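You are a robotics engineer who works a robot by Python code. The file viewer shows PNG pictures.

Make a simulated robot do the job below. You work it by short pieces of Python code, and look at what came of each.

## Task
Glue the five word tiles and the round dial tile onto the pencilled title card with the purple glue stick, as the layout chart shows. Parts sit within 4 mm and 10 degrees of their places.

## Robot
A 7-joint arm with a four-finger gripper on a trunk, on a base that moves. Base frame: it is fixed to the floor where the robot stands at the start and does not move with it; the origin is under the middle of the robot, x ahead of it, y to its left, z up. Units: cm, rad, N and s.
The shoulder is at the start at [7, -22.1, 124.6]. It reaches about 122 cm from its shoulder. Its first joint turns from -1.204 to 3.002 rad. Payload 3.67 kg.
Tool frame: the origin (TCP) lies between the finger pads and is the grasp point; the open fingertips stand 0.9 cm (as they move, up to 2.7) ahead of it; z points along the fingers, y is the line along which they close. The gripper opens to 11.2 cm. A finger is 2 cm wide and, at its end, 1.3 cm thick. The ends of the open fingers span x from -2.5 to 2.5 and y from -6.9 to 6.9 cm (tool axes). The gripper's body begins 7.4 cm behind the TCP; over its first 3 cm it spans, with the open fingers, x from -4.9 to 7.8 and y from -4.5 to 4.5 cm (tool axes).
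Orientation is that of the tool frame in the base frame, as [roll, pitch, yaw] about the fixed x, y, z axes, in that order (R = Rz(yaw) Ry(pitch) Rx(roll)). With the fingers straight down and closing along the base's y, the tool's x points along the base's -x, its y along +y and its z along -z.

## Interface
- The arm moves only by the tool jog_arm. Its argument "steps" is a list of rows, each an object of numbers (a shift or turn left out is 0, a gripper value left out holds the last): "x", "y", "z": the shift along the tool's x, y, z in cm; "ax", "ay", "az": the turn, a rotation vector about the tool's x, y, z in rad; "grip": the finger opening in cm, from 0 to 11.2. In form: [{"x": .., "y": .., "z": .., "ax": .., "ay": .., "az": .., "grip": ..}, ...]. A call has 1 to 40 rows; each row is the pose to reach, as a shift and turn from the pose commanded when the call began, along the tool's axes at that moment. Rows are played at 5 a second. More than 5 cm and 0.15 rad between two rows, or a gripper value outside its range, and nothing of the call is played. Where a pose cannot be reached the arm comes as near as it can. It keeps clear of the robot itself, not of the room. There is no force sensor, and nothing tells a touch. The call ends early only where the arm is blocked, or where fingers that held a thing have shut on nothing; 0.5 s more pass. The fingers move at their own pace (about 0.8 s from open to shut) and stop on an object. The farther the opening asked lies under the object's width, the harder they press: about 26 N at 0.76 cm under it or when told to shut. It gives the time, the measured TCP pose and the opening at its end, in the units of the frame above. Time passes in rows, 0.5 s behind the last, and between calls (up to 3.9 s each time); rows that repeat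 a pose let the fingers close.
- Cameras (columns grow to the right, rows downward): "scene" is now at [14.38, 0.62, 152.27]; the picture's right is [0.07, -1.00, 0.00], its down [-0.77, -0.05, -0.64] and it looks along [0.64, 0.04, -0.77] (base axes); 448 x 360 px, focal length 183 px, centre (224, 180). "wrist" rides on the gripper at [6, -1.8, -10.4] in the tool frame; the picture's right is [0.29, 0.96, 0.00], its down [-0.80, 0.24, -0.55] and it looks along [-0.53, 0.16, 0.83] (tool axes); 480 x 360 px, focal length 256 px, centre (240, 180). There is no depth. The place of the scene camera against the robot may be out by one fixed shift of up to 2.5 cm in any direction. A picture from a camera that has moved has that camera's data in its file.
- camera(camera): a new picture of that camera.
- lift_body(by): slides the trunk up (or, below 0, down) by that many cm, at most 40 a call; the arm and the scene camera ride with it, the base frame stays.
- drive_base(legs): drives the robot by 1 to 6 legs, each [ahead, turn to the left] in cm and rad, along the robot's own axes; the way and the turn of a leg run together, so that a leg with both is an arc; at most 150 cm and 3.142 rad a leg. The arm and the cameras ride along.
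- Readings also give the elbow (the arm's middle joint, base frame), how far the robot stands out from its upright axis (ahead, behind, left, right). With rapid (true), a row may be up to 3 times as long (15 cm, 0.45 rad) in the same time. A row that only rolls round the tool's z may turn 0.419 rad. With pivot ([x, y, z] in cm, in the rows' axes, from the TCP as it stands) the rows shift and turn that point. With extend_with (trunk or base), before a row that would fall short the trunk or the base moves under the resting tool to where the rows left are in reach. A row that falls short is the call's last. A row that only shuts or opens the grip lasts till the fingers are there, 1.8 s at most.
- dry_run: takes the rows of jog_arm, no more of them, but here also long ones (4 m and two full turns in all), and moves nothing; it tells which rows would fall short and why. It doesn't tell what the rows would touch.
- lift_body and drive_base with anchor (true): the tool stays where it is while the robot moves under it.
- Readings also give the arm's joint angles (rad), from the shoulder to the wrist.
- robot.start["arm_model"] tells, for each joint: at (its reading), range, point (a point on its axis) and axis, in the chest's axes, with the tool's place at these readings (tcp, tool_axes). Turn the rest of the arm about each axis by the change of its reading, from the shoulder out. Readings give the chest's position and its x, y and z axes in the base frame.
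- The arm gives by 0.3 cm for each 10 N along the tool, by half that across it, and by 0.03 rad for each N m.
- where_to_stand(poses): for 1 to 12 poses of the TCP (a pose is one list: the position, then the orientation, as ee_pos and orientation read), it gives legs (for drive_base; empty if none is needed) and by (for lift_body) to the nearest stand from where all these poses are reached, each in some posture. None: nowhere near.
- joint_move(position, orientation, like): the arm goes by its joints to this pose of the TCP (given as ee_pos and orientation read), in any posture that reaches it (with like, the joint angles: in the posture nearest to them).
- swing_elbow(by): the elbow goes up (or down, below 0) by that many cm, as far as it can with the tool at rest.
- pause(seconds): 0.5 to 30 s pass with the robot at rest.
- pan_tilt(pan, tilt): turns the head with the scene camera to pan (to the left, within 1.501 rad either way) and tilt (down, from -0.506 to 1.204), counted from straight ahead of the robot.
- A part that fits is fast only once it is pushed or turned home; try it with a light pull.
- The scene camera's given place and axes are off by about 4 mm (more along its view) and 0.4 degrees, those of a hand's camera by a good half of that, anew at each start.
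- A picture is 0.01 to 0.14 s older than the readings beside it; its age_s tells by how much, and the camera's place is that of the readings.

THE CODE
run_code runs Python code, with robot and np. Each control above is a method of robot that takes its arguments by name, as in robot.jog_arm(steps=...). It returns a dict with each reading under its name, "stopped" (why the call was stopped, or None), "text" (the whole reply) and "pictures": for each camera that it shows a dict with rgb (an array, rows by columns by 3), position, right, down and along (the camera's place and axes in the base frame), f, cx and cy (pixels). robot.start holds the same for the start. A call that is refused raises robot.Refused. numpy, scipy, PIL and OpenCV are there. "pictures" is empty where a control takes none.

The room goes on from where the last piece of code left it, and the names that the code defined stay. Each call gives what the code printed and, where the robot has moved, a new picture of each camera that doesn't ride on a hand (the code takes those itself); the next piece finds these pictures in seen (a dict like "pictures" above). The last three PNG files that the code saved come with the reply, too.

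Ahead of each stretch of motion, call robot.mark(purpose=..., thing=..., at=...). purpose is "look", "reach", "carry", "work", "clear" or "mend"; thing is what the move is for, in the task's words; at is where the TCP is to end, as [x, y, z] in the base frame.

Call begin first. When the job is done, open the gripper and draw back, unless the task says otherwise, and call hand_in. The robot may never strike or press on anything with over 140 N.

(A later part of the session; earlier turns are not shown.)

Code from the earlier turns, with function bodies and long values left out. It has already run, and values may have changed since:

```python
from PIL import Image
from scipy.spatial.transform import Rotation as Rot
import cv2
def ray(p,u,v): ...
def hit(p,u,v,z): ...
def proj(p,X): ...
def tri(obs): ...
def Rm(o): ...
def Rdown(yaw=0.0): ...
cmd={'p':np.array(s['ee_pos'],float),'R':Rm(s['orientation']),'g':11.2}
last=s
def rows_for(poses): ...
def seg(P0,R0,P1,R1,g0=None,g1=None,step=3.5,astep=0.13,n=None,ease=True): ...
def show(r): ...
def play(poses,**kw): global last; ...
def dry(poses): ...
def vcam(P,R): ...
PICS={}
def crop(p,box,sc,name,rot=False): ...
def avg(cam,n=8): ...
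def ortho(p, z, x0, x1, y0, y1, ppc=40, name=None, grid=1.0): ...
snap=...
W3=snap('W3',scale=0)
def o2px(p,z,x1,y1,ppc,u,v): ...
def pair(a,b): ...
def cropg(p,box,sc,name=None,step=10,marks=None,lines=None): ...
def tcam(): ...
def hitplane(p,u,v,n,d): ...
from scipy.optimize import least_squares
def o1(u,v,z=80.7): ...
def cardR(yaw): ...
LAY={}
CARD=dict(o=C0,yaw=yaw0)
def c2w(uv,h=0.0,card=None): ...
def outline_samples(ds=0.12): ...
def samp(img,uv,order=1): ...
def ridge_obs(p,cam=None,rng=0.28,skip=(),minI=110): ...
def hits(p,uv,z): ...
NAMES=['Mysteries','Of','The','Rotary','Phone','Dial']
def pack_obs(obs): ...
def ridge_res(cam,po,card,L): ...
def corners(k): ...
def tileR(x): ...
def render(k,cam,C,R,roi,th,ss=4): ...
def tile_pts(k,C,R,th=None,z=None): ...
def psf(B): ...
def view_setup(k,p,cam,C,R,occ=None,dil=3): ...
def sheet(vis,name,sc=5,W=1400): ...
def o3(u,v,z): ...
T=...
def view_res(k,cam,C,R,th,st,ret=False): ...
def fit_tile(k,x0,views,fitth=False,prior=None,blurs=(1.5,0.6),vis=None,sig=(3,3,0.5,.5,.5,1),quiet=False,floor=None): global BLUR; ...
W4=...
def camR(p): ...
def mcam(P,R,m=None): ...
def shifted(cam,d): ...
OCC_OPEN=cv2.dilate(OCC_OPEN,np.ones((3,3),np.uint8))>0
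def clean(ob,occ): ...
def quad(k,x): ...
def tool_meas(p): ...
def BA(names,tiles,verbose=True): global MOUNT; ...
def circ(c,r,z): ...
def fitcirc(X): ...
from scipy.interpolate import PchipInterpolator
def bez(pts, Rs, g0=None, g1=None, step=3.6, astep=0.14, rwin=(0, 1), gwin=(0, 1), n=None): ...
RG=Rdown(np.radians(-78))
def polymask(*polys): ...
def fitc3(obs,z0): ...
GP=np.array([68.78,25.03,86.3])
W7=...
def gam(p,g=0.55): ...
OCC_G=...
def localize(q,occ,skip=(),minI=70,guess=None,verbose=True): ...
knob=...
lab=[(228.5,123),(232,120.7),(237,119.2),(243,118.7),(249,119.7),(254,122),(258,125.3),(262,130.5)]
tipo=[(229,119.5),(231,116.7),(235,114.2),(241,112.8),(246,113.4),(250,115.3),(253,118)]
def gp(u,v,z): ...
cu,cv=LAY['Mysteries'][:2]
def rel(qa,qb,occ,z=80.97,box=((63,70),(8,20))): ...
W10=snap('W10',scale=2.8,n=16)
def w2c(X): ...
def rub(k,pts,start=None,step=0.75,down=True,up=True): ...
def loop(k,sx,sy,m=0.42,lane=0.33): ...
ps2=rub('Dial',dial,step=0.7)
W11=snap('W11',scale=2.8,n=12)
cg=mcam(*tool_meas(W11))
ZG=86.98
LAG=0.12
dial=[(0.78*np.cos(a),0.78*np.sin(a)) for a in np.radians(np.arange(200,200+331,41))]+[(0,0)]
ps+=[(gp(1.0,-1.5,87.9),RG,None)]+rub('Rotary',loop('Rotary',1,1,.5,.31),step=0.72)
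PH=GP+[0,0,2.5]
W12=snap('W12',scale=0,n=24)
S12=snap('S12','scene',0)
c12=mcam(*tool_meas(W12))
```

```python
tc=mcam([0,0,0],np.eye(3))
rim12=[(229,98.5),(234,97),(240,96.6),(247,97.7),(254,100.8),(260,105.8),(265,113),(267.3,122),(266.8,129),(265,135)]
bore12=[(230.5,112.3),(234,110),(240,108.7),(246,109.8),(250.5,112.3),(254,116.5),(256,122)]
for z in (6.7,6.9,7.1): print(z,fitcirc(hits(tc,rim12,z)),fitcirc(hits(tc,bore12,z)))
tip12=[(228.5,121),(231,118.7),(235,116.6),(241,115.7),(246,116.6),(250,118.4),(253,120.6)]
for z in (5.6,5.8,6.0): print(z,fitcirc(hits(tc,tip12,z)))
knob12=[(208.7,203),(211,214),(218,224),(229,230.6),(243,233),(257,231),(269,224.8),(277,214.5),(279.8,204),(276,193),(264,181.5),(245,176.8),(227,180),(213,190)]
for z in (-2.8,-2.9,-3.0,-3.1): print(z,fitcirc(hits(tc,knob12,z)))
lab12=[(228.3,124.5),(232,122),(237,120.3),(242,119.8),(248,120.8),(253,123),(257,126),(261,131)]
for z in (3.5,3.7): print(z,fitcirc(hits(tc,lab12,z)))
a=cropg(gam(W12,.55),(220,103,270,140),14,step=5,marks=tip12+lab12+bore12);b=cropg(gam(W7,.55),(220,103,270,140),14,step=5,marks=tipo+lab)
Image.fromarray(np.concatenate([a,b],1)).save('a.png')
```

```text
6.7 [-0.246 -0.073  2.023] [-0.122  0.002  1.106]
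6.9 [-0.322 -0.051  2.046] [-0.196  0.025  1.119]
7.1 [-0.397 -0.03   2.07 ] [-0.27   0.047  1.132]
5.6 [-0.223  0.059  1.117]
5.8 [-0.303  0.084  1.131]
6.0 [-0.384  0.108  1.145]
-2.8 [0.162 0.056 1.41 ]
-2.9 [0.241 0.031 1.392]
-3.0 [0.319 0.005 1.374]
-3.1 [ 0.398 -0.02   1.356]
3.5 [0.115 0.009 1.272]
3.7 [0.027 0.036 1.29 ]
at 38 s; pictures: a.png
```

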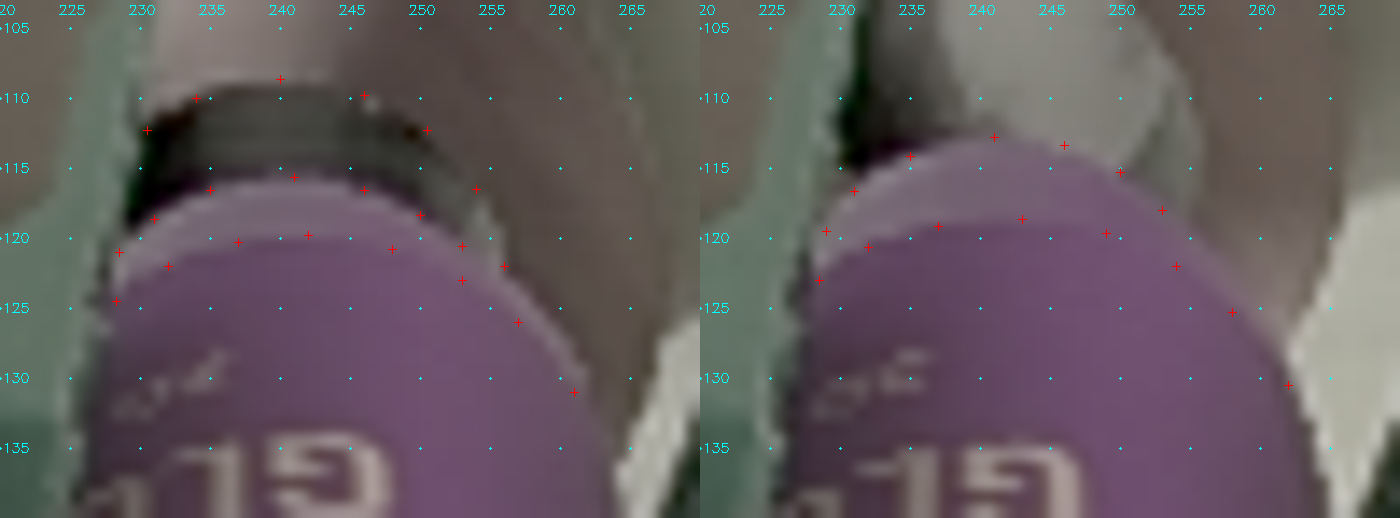

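```python
RG2=RG@Rot.from_rotvec([0,0.045,0]).as_matrix()
Pn=cmd['p']+RG@np.array([-0.33,-0.06,0])
robot.mark(purpose='carry',thing='purple glue stick into its holder',at=[Pn[0],Pn[1],86.3])
ps=[(Pn+[0,0,-0.15],RG2,None),(Pn+[0,0,-0.5],RG2,None)]+[(np.r_[Pn[:2],z],RG2,None) for z in (87.7,87.0,86.5,86.28)]
play(ps)
W13=snap('W13',scale=0,n=12)
cropg(gam(W13,.6),(195,85,290,265),6,'a.png',step=10,marks=knob12)
# rests and brackets
def o34(a,b): return tri([(W3['cam'],*o2px(W3,84.5,80,12,55,*a)),(W4['cam'],*o2px(W4,80.7,82,14,50,*b))])
for nm,a,b in [('Of rest far right',(735,257),(797,246)),('Of rest near right',(737,304),(800,294)),('dial rest near right',(754,542),(814,552)),('rot rest far right',(1114,464),(1209,473)),('rot rest near right',(1117,508),(1212,518)),('rot rest far left',(961,477),(1038,485)),
   ('phone rest far left',(973,192),(1058,180)),('phone rest far right',(1048,187),(1142,175)),('empty near left',(934,767),(1005,795)),('bracket TR',(325,333),(346,319)),('bracket TRb',(217,341),(222,327)),('bracket BR',(369,798),(379,816)),('bracket BRb',(258,808),(261,825))]:
    print(nm,o34(a,b))
print('board corner',o34((1179,91),(1256,64)))
print(hitplane(tc,277.2,114.3,[1,0,0],2.47))
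ortho({**W4,**W4['cam']},81.62,64,80,-11,6,70,'b.png',1)
```

```text
t 39.1 pos [68.86, 24.81, 86.28] ori [-3.141, -0.048, 1.78] grip 2.55 stopped None
 joints [1.878, -0.138, 0.838, 1.478, -1.054, -0.838, 2.662] elbow [56.42, -12.48, 137.91] chest [0.05, -0.0, 124.63]
 meas-cmd [0.07  0.115 0.   ] [ 0.003  0.001 -0.   ]
Of rest far right (array([76.803, -1.165, 81.483]), [array([ 0.1, -0.2]), array([0.2, 0.2])])
Of rest near right (array([75.84 , -1.208, 81.495]), [array([-0.,  0.]), array([-0., -0.])])
dial rest near right (array([70.839, -1.536, 81.478]), [array([ 0. , -0.1]), array([0.1, 0.1])])
rot rest far right (array([72.436, -9.109, 81.533]), [array([ 0. , -0.1]), array([0., 0.])])
rot rest near right (array([71.545, -9.183, 81.509]), [array([-0.1,  0.2]), array([-0.1, -0.1])])
rot rest far left (array([72.192, -5.898, 81.451]), [array([ 0.1, -0.2]), array([0.1, 0.1])])
phone rest far left (array([78.111, -6.163, 81.544]), [array([ 0.1, -0.3]), array([0.2, 0.2])])
phone rest far right (array([78.194, -7.731, 81.589]), [array([ 0.1, -0.2]), array([0.1, 0.2])])
empty near left (array([66.122, -5.316, 81.417]), [array([-0.1,  0.2]), array([-0.1, -0.1])])
bracket TR (array([75.36 ,  7.538, 81.248]), [array([ 0.1, -0.1]), array([0.1, 0.1])])
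bracket TRb (array([75.273,  9.944, 81.023]), [array([ 0.2, -0.3]), array([0.4, 0.4])])
bracket BR (array([65.526,  6.745, 81.059]), [array([ 0.1, -0.1]), array([0.2, 0.2])])
bracket BRb (array([65.325,  9.096, 81.088]), [array([ 0.1, -0.1]), array([0.1, 0.1])])
board corner (array([ 80.709, -10.705,  80.906]), [array([-0.,  0.]), array([-0., -0.])])
[2.47  1.263 2.646]
at 39 s; pictures: scene, a.png, b.png
```

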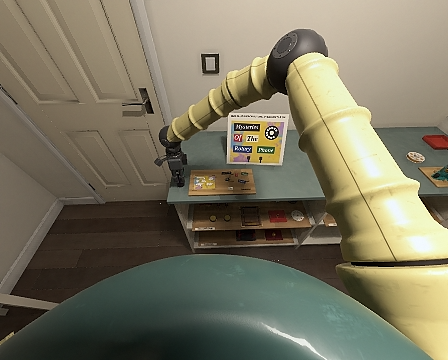

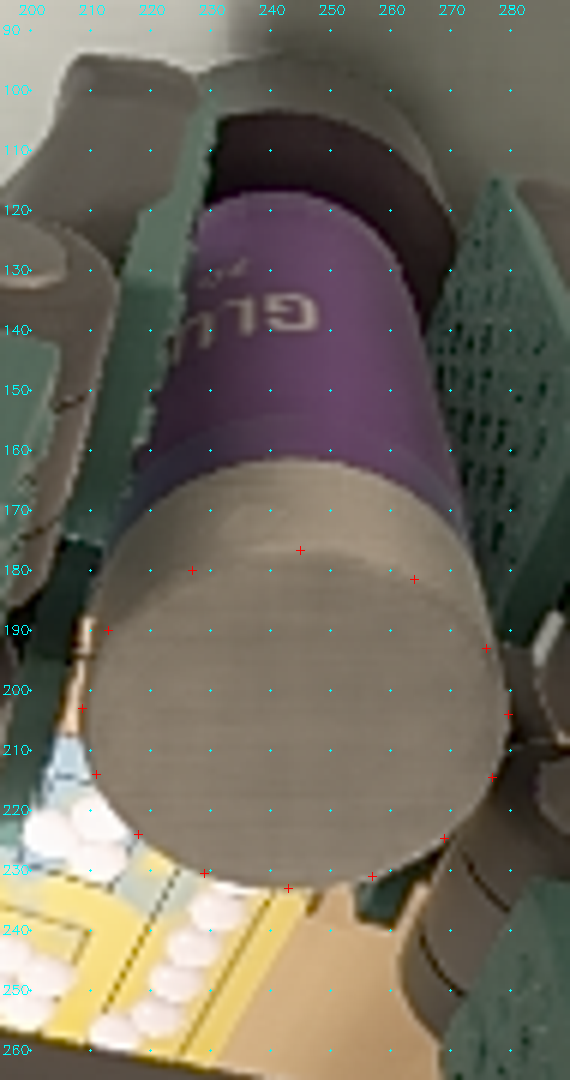

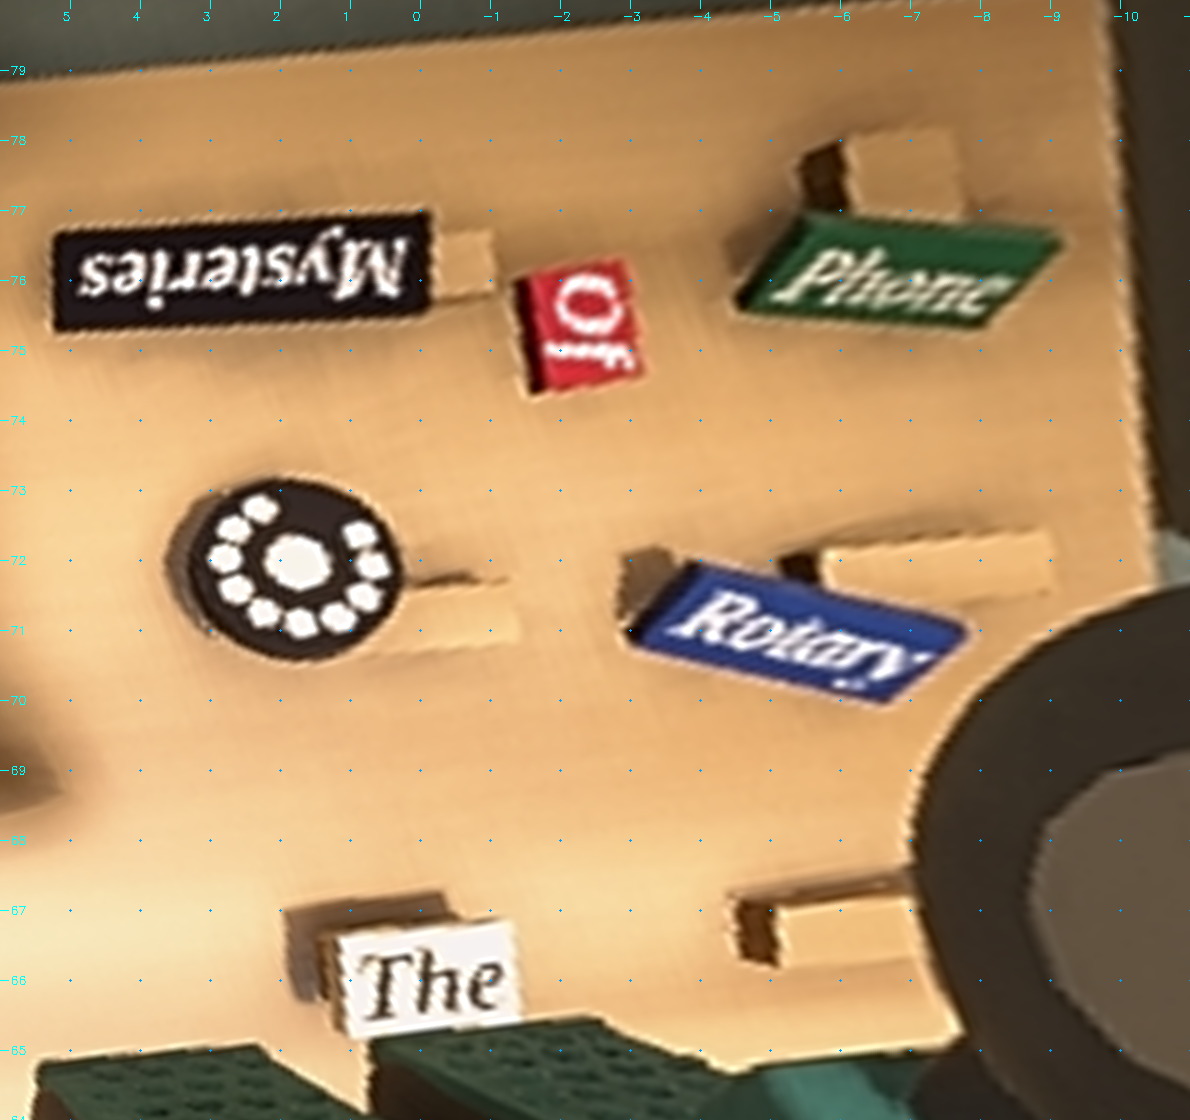

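```python
TH=0.36;ZT=2.68;ZB=80.905
def grasp_pose(x,phi,xg=0.0,depth=0.3,pitch=0.0):
    # tool x at angle phi in the tile's (u,v) plane; the tile centre lies at tool x = xg; tips 'depth' under the tile's top there
    Rt=tileR(x);ex=Rt@[np.cos(phi),np.sin(phi),0];ez=-Rt[:,2];R=np.stack([ex,np.cross(ez,ex),ez],1)@Rot.from_rotvec([0,pitch,0]).as_matrix()
    return x[:3]-Rt[:,2]*depth-R@[xg,0,ZT],R
def spline(pts,Rs,g=None,step=3.8,astep=0.14,rwin=(0,1),gwin=(0,1),g0=None,rv=None):
    # smooth path through way points (corners rounded)
    pts=np.array(pts,float);d=np.r_[0,np.cumsum(np.linalg.norm(np.diff(pts,axis=0),axis=1))];tt=np.linspace(0,1,800)
    C=PchipInterpolator(d/d[-1],pts)(tt)
    def win(t,w): x=np.clip((t-w[0])/(w[1]-w[0]),0,1);return x*x*(3-2*x)
    Rf=rv if callable(rv) else (lambda a,r=Rot.from_matrix(Rs[0].T@Rs[1]).as_rotvec():Rs[0]@Rot.from_rotvec(r*a).as_matrix())
    RR=Rot.from_matrix([Rf(a) for a in win(tt,rwin)]);da=(RR[:-1].inv()*RR[1:]).magnitude()
    S=np.r_[0,np.cumsum(((np.linalg.norm(np.diff(C,axis=0),axis=1)/step)**4+(da/astep)**4)**.25)]
    n=max(2,int(np.ceil(S[-1]+0.9)));w=np.ones(n);w[0]=.6;w[-1]=.5;out=[];g0=cmd['g'] if g0 is None else g0
    for t in np.interp(np.cumsum(w)/w.sum()*S[-1],S,tt):
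        out.append((np.array([np.interp(t,tt,C[:,j]) for j in range(3)]),Rf(win(t,rwin)),None if g is None else (g if t>=gwin[0] else g0)))
    return out
def fit_in_hand(q,k,x0,occ,name=None,sig=(1,1,.25,.1,.1,.2),cam=None,blurs=(2.5,1.2,0.6),**kw):
    cam=cam or mcam(q['cmdp'],q['cmdR']);vis=[]
    x=fit_tile(k,x0,[(q,cam,occ)],vis=vis,sig=sig,blurs=blurs,**kw)
    if name: sheet(vis,name,6)
    return x
def finger_mask(g,grow=2):
    tc=mcam([0,0,0],np.eye(3));m=np.zeros((360,480),np.uint8);h=g/2
    for sy in (1,-1):
        for x0,x1 in ((0.5,2.55),(-2.55,-0.5)):
            for prof in ([(h-.03,2.7),(h+.6,2.95),(h+1.3,2.45),(h+1.35,-2),(h-.03,-2)],[(h+.1,-1.7),(h+2.1,-1.2),(h+2.3,-3),(h+.1,-3)],[(h+.1,-2.5),(h+2,-2.5),(4.6,-7.4),(2,-7.4)]):
                e=0 if prof[0][1]>0 else 0.25
                uv=proj(tc,np.array([[x,sy*y,z] for x in (x0-e,x1+e) for y,z in prof]));cv2.fillConvexPoly(m,cv2.convexHull(np.round(uv-.5).astype(np.int32)),1)
    m|=polymask([(0,300),(70,245),(90,222),(125,213),(160,222),(178,252),(380,272),(480,330),(480,360),(0,360)]).astype(np.uint8)
    return cv2.dilate(m,np.ones((2*grow+1,2*grow+1),np.uint8))>0
def overlay(q,items,box,sc,name,cam=None,g=0.8):
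    cam=cam or mcam(q['cmdp'],q['cmdR'])
    cropg(gam(q,g),box,sc,name,step=20,lines=[proj(cam,tile_pts(k,x[:3],tileR(x))[0]) for k,x in items])
xm=T['Mysteries'].copy();xm[4]=np.radians(1.0)
Pg,Rg=grasp_pose(xm,0,0,0.3);Ph=Pg-Rg[:,2]*1.3
print(Pg,Ph)
up=cmd['p']+[0,0,6.6]
ps0=[(cmd['p'],cmd['R'],4.4)]
ps=spline([cmd['p'],up,up+[1.2,-5,0.8],Ph+[-.5,1.5,3.5],Ph],[cmd['R'],Rg],g=3.0,g0=4.4,rwin=(.25,.9),gwin=(.45,1))
d=dry(ps0+ps+[(Pg,Rg,None)]);print(len(ps),[q[0].round(1).tolist() for q in ps])
if 'every row' in d['text']:
    robot.mark(purpose='clear',thing='purple glue stick',at=up.tolist())
    play(ps0)
    robot.mark(purpose='reach',thing='word tile Mysteries',at=Pg.tolist())
    play(ps)
    W14=snap('W14',scale=2.8,n=12);S14=snap('S14','scene',0)
    overlay(W14,[(k,T[k]) for k in NAMES],(150,40,350,220),6,'a.png')
    crop(S14,(168,160,264,202),13,'c.png')
```

```text
[76.215  2.866 83.952] [76.237  3.052 85.239]
every row is in reach
10 [[68.8, 24.7, 88.5], [68.8, 24.7, 92.1], [69.4, 22.0, 93.5], [70.3, 18.5, 93.6], [71.5, 15.1, 93.2], [72.8, 11.9, 92.5], [74.1, 8.7, 91.3], [75.3, 5.7, 89.7], [76.1, 3.6, 87.0], [76.2, 3.1, 85.2]]
t 39.9 pos [68.89, 24.8, 86.25] ori [-3.14, -0.046, 1.78] grip 4.38 stopped None
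 joints [1.878, -0.14, 0.838, 1.478, -1.054, -0.84, 2.662] elbow [56.38, -12.31, 137.68] chest [0.06, -0.0, 124.63]
 meas-cmd [ 0.1    0.105 -0.03 ] [ 0.001  0.002 -0.   ]
t 42.4 pos [76.29, 3.1, 85.19] ori [-3.123, 0.139, 1.568] grip 2.95 stopped None
 joints [1.927, 0.054, 0.66, 1.529, -1.063, -0.908, 2.672] elbow [56.87, -22.79, 139.95] chest [0.03, -0.0, 124.63]
 meas-cmd [ 0.053  0.048 -0.049] [0.004 0.002 0.   ]
at 42 s; pictures: scene, W14.png, a.png, c.png
```

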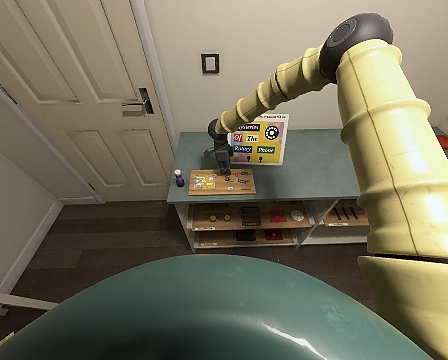

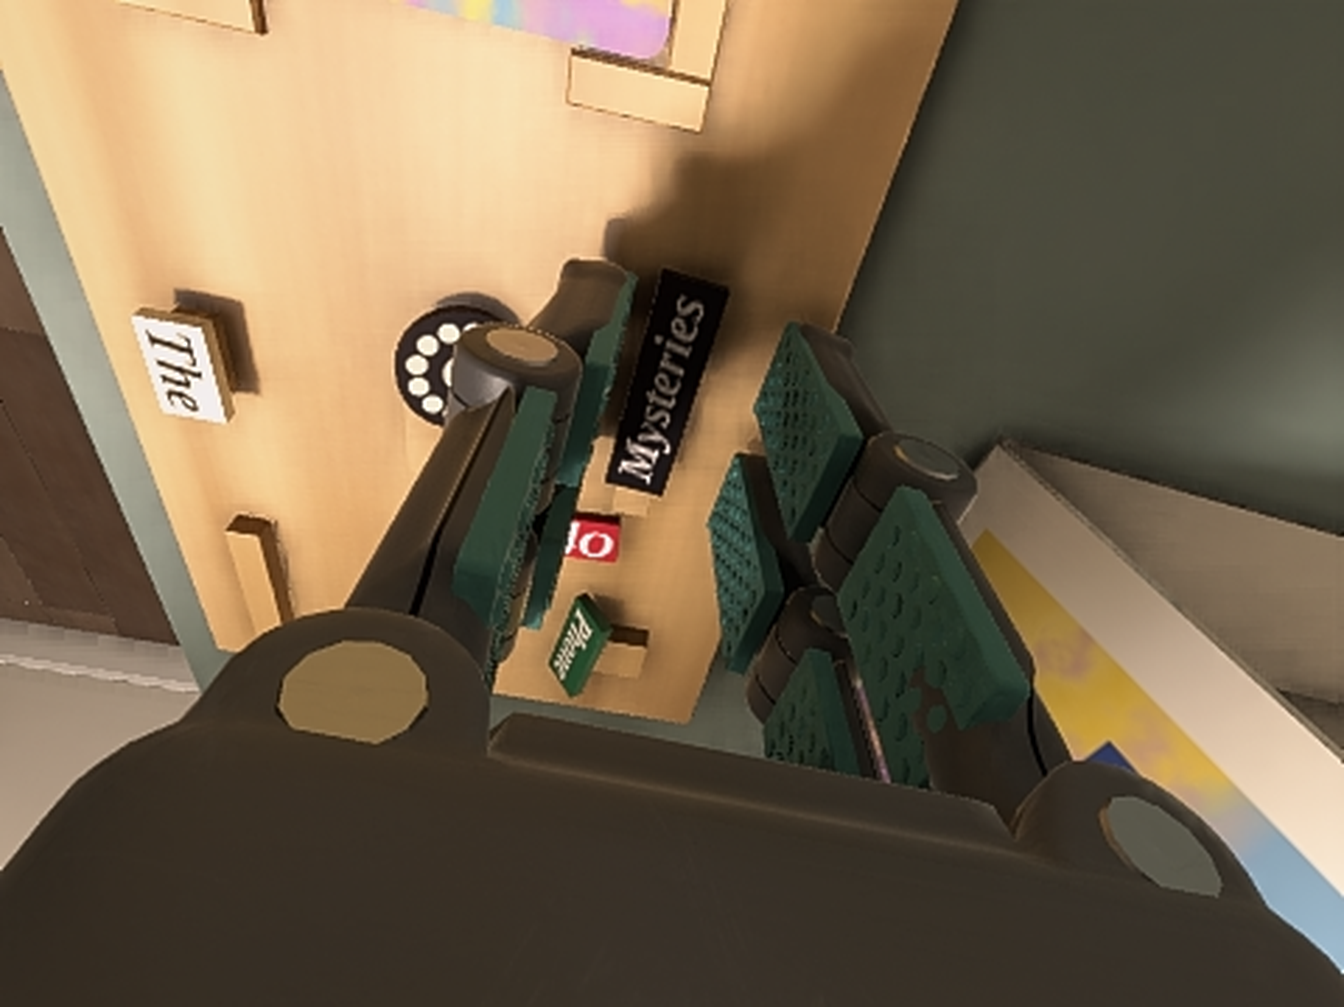

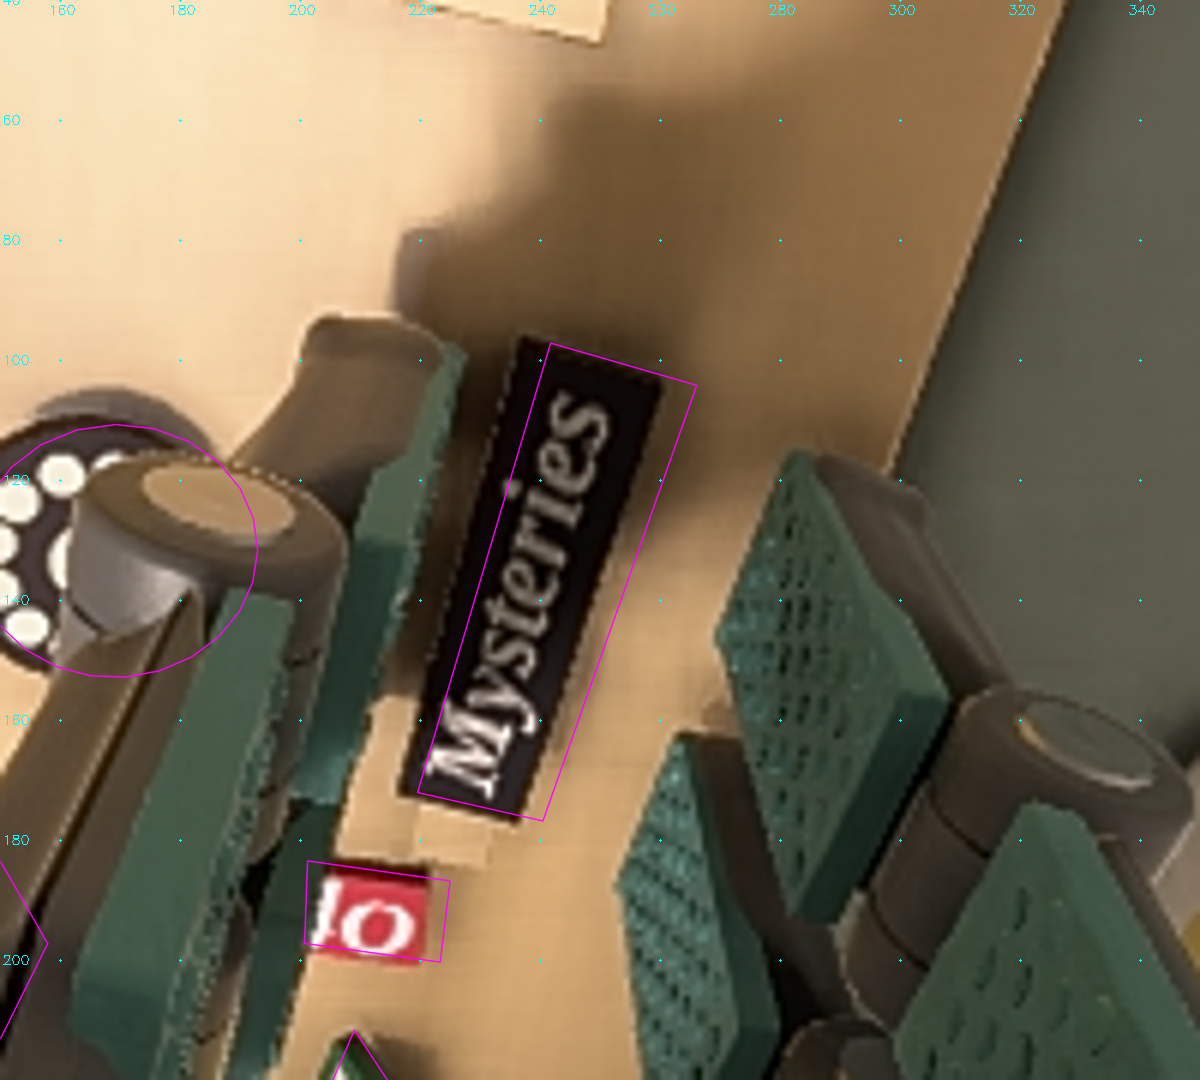

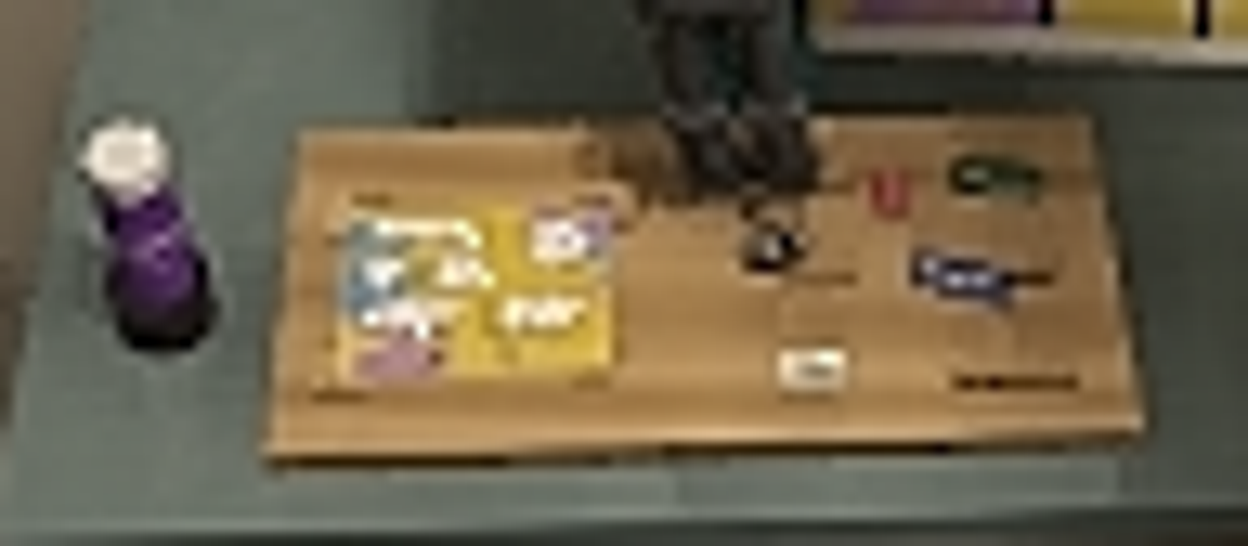

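```python
def loc_tiles(q,ks,guess=(0,0,0),name='a.png',extra=()):
    occ=finger_mask(q['g']);P0,R0=tool_meas(q);x=np.r_[q['cmdp']+guess-P0,0,0,0];vis=[]
    for it in range(2):
        cam=mcam(P0+x[:3],Rot.from_rotvec(x[3:]).as_matrix()@R0);q['tq']={}
        for k in ks:
            y=fit_tile(k,T[k],[(q,cam,occ)],vis=vis if it else None,sig=(1,1,.15,.05,.05,.1),quiet=not it,blurs=(2,0.8) if it==0 else (0.6,));q['tq'][k]=proj(cam,quad(k,y))
        def res(x):
            cam=mcam(P0+x[:3],Rot.from_rotvec(x[3:]).as_matrix()@R0)
            return np.concatenate([(proj(cam,quad(k,T[k]))-uv).ravel()/0.4 for k,uv in q['tq'].items()]+[(proj(cam,X)-uv)/0.6 for X,uv in extra]+[x/[.2,.2,.2,.005,.005,.006]])
        f=least_squares(res,x,loss='soft_l1',x_scale='jac');x=f.x
    q['tool']=(P0+x[:3],Rot.from_rotvec(x[3:]).as_matrix()@R0);q['cam']=mcam(*q['tool'])
    print('true-cmd',q['tool'][0]-q['cmdp'],Rot.from_matrix(q['tool'][1]@q['cmdR'].T).as_rotvec(),'sd',np.sqrt(np.diag(np.linalg.inv(f.jac.T@f.jac)))[:3],'rms',f.fun.std().round(2))
    if name: sheet(vis,name,4)
loc_tiles(W14,['Mysteries','The','Phone','Dial','Of'],(0.27,0,0))
for k in ('The','Phone','Dial','Mysteries'):
    fit_tile(k,T[k],[(PICS[n],PICS[n]['cam'],OCC_OPEN if n!='W14' else finger_mask(2.95)) for n in ('W1','W3','W4','W14') if k in PICS[n]['tq']],fitth=True,blurs=(0.6,))
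cropg(W14,(40,95,100,160),16,'b.png',lines=[proj(W14['cam'],a) for a in tile_pts('The',T['The'][:3],tileR(T['The']))])
```

```text
Mysteries C [76.179  2.458 81.485] tilt [-8.5  0.7] yaw 179.9 th 0.36 rms 22.54 sd [0.007 0.033 0.054] [0.5 0.8 0.1] bottom z [81.51 80.76 80.75 81.49]
The C [66.104  0.122 82.021] tilt [ 0.6 -0.3] yaw 4.8 th 0.359 rms 14.05 sd [0.03  0.037 0.045] [0.3 0.4 0.2] bottom z [81.68 81.65 81.65 81.67]
Phone C [76.002 -6.911 81.606] tilt [ -2.7 -48.3] yaw -4.2 th 0.368 rms 13.18 sd [0.01  0.124 0.094] [0.4 0.9 0.3] bottom z [81.92 81.87 80.8  80.85]
Dial C [71.963  1.834 81.744] tilt [-9.6 22.5] yaw 84.6 th 0.36 rms 12.73 sd [0.037 0.075 0.12 ] [2.7 2.3 4.8] bottom z [80.848 81.985]
Of C [75.459 -2.683 81.234] tilt [ 0.1 -0.4] yaw -80.3 th 0.36 rms 9.96 sd [0.013 0.118 0.122] [1.1 1.3 1.1] bottom z [80.88 80.87 80.87 80.88]
true-cmd [ 0.216  0.088 -0.055] [ 0.007 -0.001  0.001] sd [0.017 0.018 0.035] rms 0.64
The C [66.051  0.054 81.936] tilt [0.2 0. ] yaw 4.9 th 0.356 rms 13.87 sd [0.002 0.002 0.003] [0.2 0.3 0.1] bottom z [81.58 81.58 81.58 81.58]
Phone C [76.    -6.892 81.612] tilt [ -2.5 -48.7] yaw -4.1 th 0.4 rms 12.76 sd [0.004 0.006 0.007] [0.3 0.7 0.2] bottom z [81.91 81.86 80.78 80.84]
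Dial C [71.96   1.815 81.744] tilt [-9.2 22.4] yaw 83.4 th 0.377 rms 13.43 sd [0.002 0.002 0.004] [0.2 0.2 0.1] bottom z [80.836 81.963]
Mysteries C [76.17   2.532 81.605] tilt [-7.7  2.7] yaw 179.9 th 0.346 rms 18.67 sd [0.002 0.004 0.006] [0.1 0.6 0.1] bottom z [81.63 80.96 80.89 81.57]
at 42 s; pictures: a.png, b.png
```

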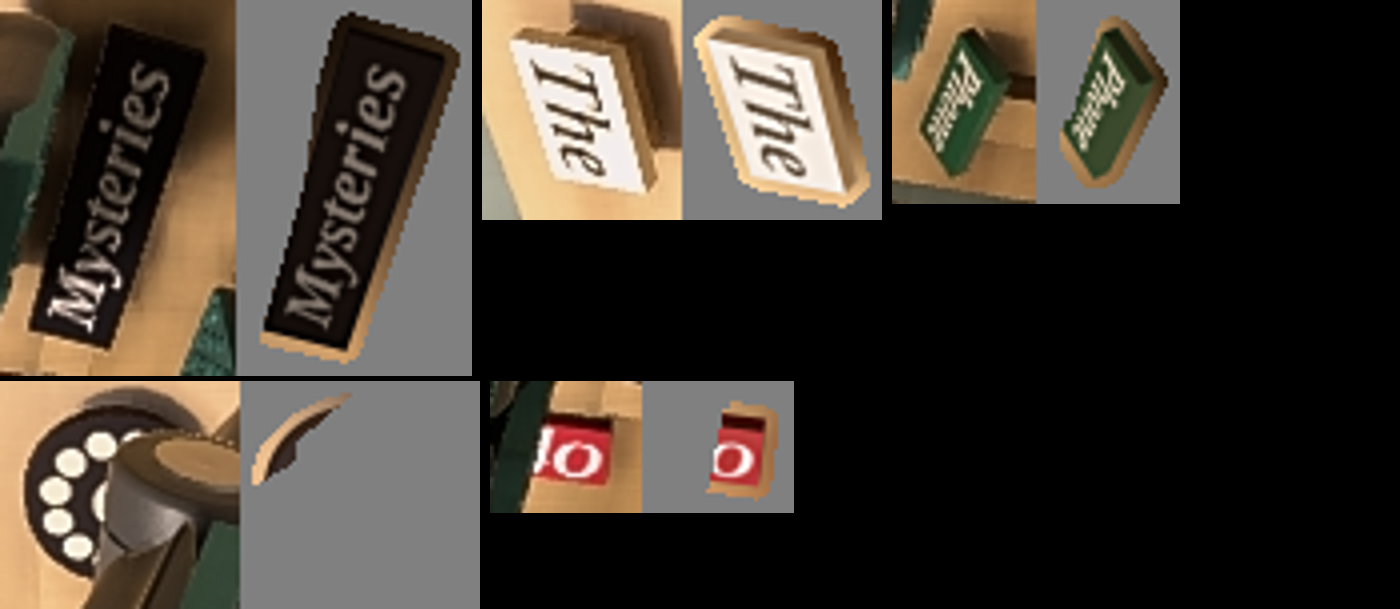

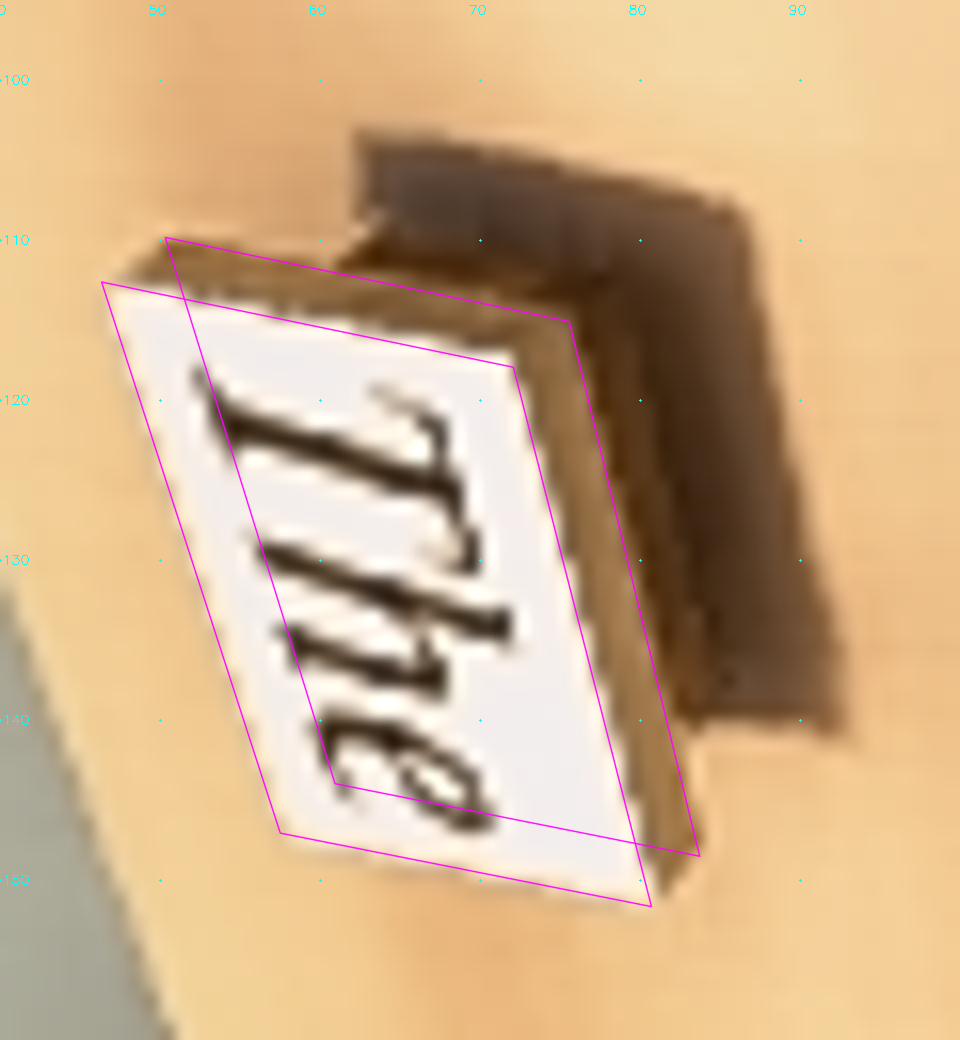

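```python
def corr(q,Pd,Rd):
    Pt,Rt=q['tool'];return Pd-(Pt-q['cmdp']),q['cmdR']@Rt.T@Rd
def Rz(a): return Rot.from_rotvec([0,0,a]).as_matrix()
def place_x(k,gap=0.0): return np.r_[c2w(LAY[k][:2],TH+gap),0,0,CARD['yaw']]
def roll_path(P0,R0,P1,ang,zup,g=None,amax=0.27,n=None):
    # transit with a pure roll about the tool's z (ang about base z when the tool points down)
    P0=np.array(P0);P1=np.array(P1)
    n=n or int(np.ceil(max(abs(ang)/amax+1.5,np.linalg.norm(P1-P0)/3.0+2)))
    w=np.ones(n);w[0]=.6;w[-1]=.3;w[-2]=.7;ts=np.cumsum(w)/w.sum();out=[]
    for t in ts:
        e=t*t*(3-2*t)*.5+.5*t
        out.append((P0+(P1-P0)*e+[0,0,zup*np.sin(np.pi*t)**0.7 if t<0.9999 else 0],R0@Rz(-ang*t),g))
    return out
Pg,Rg=corr(W14,*grasp_pose(xm,0,0,0.32))
play([(cmd['p']+(Pg-cmd['p'])*[1,1,.55],Rg,2.6),(Pg,Rg,2.3),(Pg,Rg,2.3),(Pg,Rg,0.95)])
W15=snap('W15',scale=0)
overlay(W15,[],(190,70,310,200),7,'a.png')
if last['grip_width']>1.12:
    Pp,Rp=grasp_pose(place_x('Mysteries',1.0),0,0,0.32);ang=CARD['yaw']+2*np.pi-xm[5]
    Rl=Rp@Rz(ang);Pl=Pg+[0,0.2,2.0]
    ps=[(Pg+[0,0.05,.7],Rg,None),(Pg+[0,0.1,1.4],Rot.from_matrix([Rg,Rl]).mean().as_matrix(),None),(Pl,Rl,None)]+roll_path(Pl,Rl,Pp-[.1,.05,0],ang,1.5)
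    robot.mark(purpose='carry',thing='word tile Mysteries',at=(Pp-[0,0,1]).tolist())
    try: play(ps)
    except robot.Refused as e:
        print('refused',e);play(ps[:3]+roll_path(Pl,Rl,Pp-[.1,.05,0],ang,1.5,amax=0.147))
    W16=snap('W16',scale=2.8,n=16)
```

```text
t 43.7 pos [76.19, 2.83, 84.04] ori [-3.128, 0.146, 1.565] grip 1.47 stopped None
 joints [1.92, 0.049, 0.648, 1.532, -1.082, -0.895, 2.691] elbow [56.92, -22.6, 139.7] chest [0.03, -0.02, 124.64]
 meas-cmd [0.192 0.054 0.053] [ 0.004 -0.004 -0.001]
refused row 4 steps farther than a row can; nothing moved
t 49.5 pos [72.51, 15.39, 84.64] ori [-3.14, 0.0, -1.492] grip 1.39 stopped None
 joints [1.703, 0.11, 1.033, 1.52, -1.391, -1.061, -0.321] elbow [58.88, -24.72, 129.8] chest [0.03, 0.02, 124.77]
 meas-cmd [-0.028  0.082 -0.069] [ 0.    -0.002  0.004]
at 50 s; pictures: scene, a.png, W16.png
```

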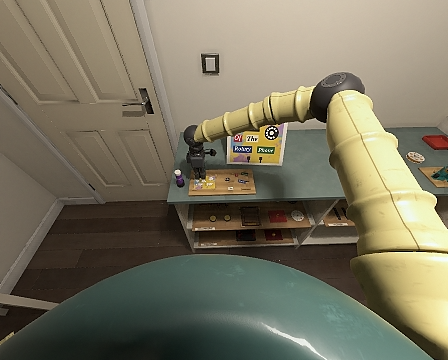

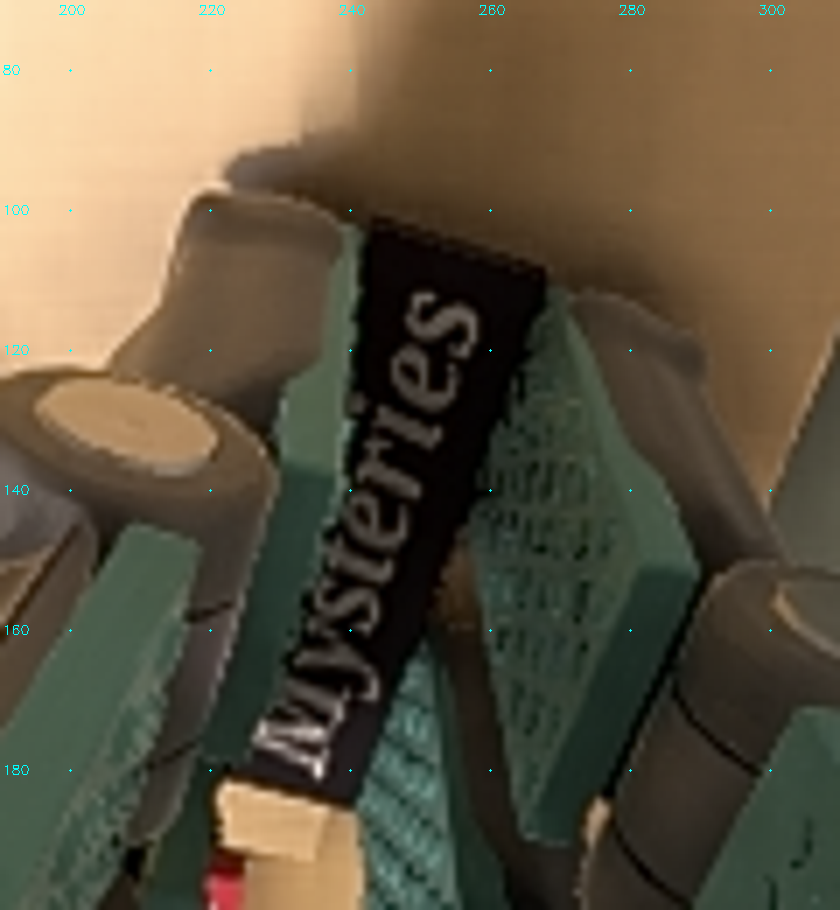

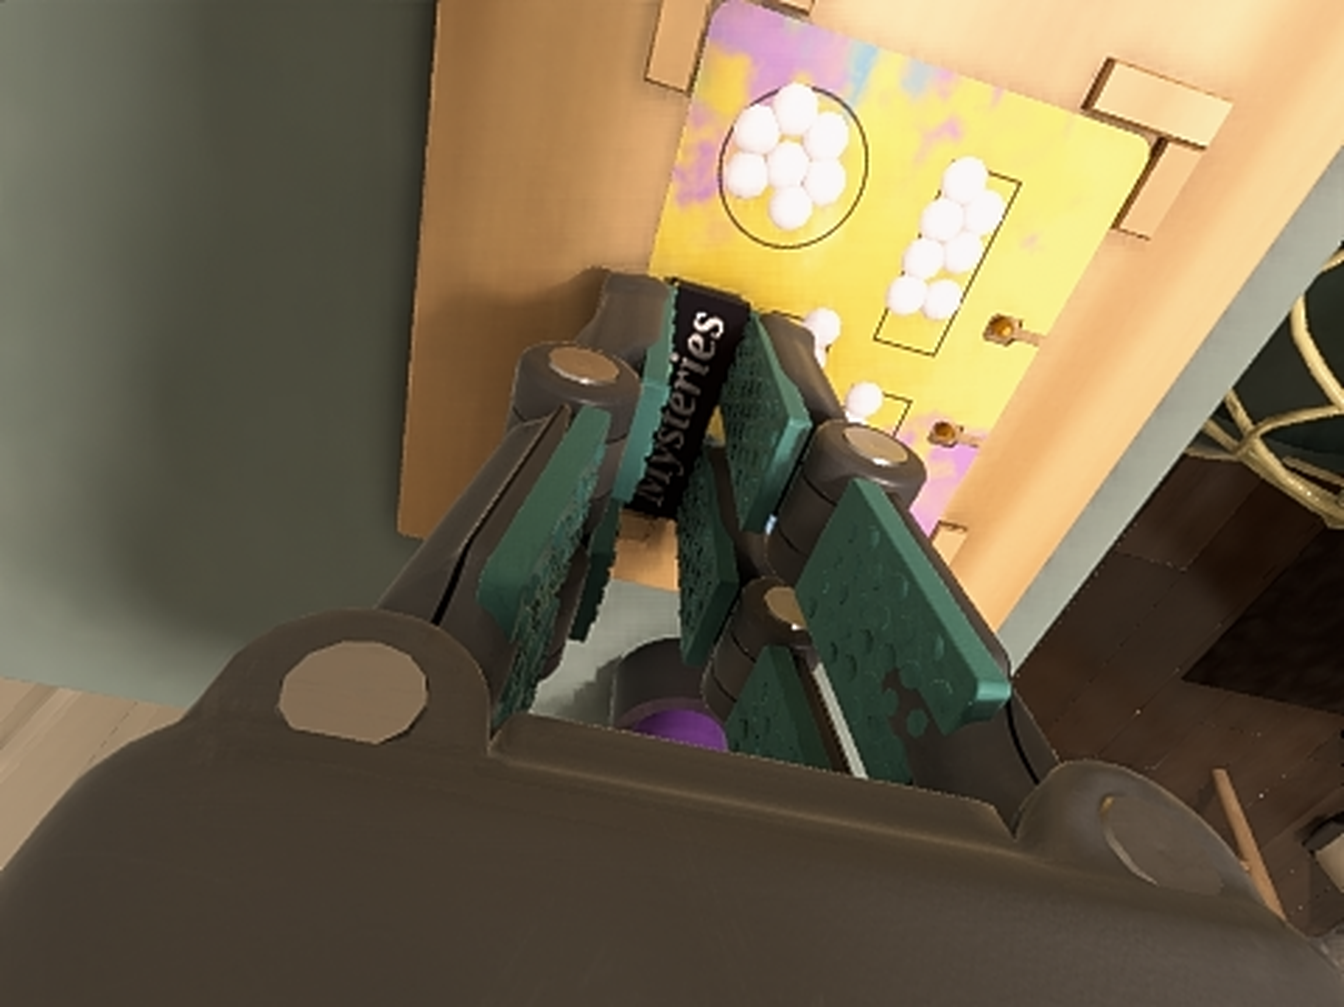

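```python
def ridge_obs(p,cam=None,rng=0.28,skip=(),minI=60):
    cam=cam or p
    g=p['rgbf']@np.array([.35,.55,.1]); obs=[];ts=np.linspace(-rng,rng,61)
    for k,e,c,n in outline_samples(0.1):
        if k in skip: continue
        uv=proj(cam,c2w(c+ts[:,None]*n))
        if uv.min()<2 or uv[:,0].max()>478 or uv[:,1].max()>358: continue
        I=samp(g,uv); px=np.linalg.norm(uv[-1]-uv[0])/60;m=int(round(1.7/px))
        if 2*m>50: continue
        sc=np.minimum(I[:-2*m],I[2*m:])-I[m:-m];i=sc.argmax()+m;lo=min(I[i-m],I[i+m])
        if lo<minI or lo-I[i]<0.17*lo: continue
        wt=np.clip(I[i]+0.75*(lo-I[i])-I[i-m:i+m+1],0,None)
        obs.append((k,e,(uv[i-m:i+m+1]*wt[:,None]).sum(0)/wt.sum()))
    return obs
def localize(q,occ=None,skip=(),guess=(0,0,0),verbose=True,tiles=()):
    occ=finger_mask(q['g']) if occ is None else occ
    P0,R0=tool_meas(q);L=np.array([LAY[k] for k in NAMES]);x=np.r_[guess,0,0,0.];tq={}
    cf=lambda x:mcam(P0+x[:3],Rot.from_rotvec(x[3:]).as_matrix()@R0)
    for rng in (0.5,0.3,0.22):
        ob=clean(ridge_obs(q,cf(x),rng=rng,skip=tuple(skip)+tuple(PLACED)),occ);q['po']=pack_obs(ob) if ob else None
        for k in tiles: tq[k]=proj(cf(x),quad(k,fit_tile(k,PLACED[k],[(q,cf(x),occ)],sig=(1,1,.1,.02,.02,.1),quiet=True,blurs=(2.5,1) if rng==.5 else (.6,))))
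        f=least_squares(lambda x:np.concatenate([ridge_res(cf(x),q['po'],CARD,L)/0.03 if ob else []]+[(proj(cf(x),quad(k,PLACED[k]))-uv).ravel()/0.5 for k,uv in tq.items()]+[x/[.2,.2,.15,.004,.004,.012]]),x,loss='cauchy' if rng<.4 else 'soft_l1',f_scale=1.5,x_scale='jac');x=f.x
    q['tool']=(P0+x[:3],Rot.from_rotvec(x[3:]).as_matrix()@R0);q['cam']=mcam(*q['tool'])
    if verbose: print('n',len(ob),'true-cmd',q['tool'][0]-q['cmdp'],Rot.from_matrix(q['tool'][1]@q['cmdR'].T).as_rotvec(),'sd',np.sqrt(np.diag(np.linalg.inv(f.jac.T@f.jac)))[:3],'med',np.median(abs(f.fun)).round(2))
PLACED={}
def x_from(C,R):
    n=R[:,2];ax=np.cross([0,0,1],n);rv=ax/max(np.linalg.norm(ax),1e-9)*np.arccos(np.clip(n[2],-1,1));Q=Rot.from_rotvec(rv).as_matrix().T@R
    return np.r_[C,rv[0],rv[1],np.arctan2(Q[0,0],-Q[1,0])]
def held(q,k,phi,xg,depth,pitch=0.0,name='a.png',grow=0,sig=(.5,.5,.1,.06,.06,.1)):
    x0=np.r_[0,0,0,0,0,0.];Pg,Rg=grasp_pose(x0,phi,xg,depth,pitch);c=Rg.T@(-Pg);Rr=Rg.T@tileR(x0)
    P,R=q['tool'];x=fit_in_hand(q,k,x_from(P+R@c,R@Rr),finger_mask(q['g'],grow),name,sig=sig,cam=q['cam'])
    c2=R.T@(x[:3]-P);R2=R.T@tileR(x);print('in hand: planned',c,'seen',c2,'turn',np.degrees(Rot.from_matrix(R2@Rr.T).as_rotvec()).round(1));return c2,R2,c,Rr
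localize(W16)
H=held(W16,'Mysteries',0,0,0.32)
cropg(W16,(220,0,450,200),6,'b.png',step=0,marks=W16['po'][2],lines=[proj(W16['cam'],c2w(corners(k))) for k in NAMES[:5]])
cropg(gam(W16,.6),(205,85,300,195),11,'c.png',step=10)
```

```text
n 130 true-cmd [ 0.127 -0.008 -0.085] [-0.013 -0.003 -0.006] sd [0.018 0.038 0.049] med 0.18
Mysteries C [72.946 15.064 82.307] tilt [ -8.8 -11.1] yaw -3.2 th 0.354 rms 26.64 sd [0.013 0.024 0.055] [0.8 1.3 0.3] bottom z [81.75 82.47 82.18 81.46]
in hand: planned [0.   0.   2.36] seen [ 0.224 -0.261  2.319] turn [10.9  8.2  7.1]
at 50 s; pictures: a.png, b.png, c.png
```

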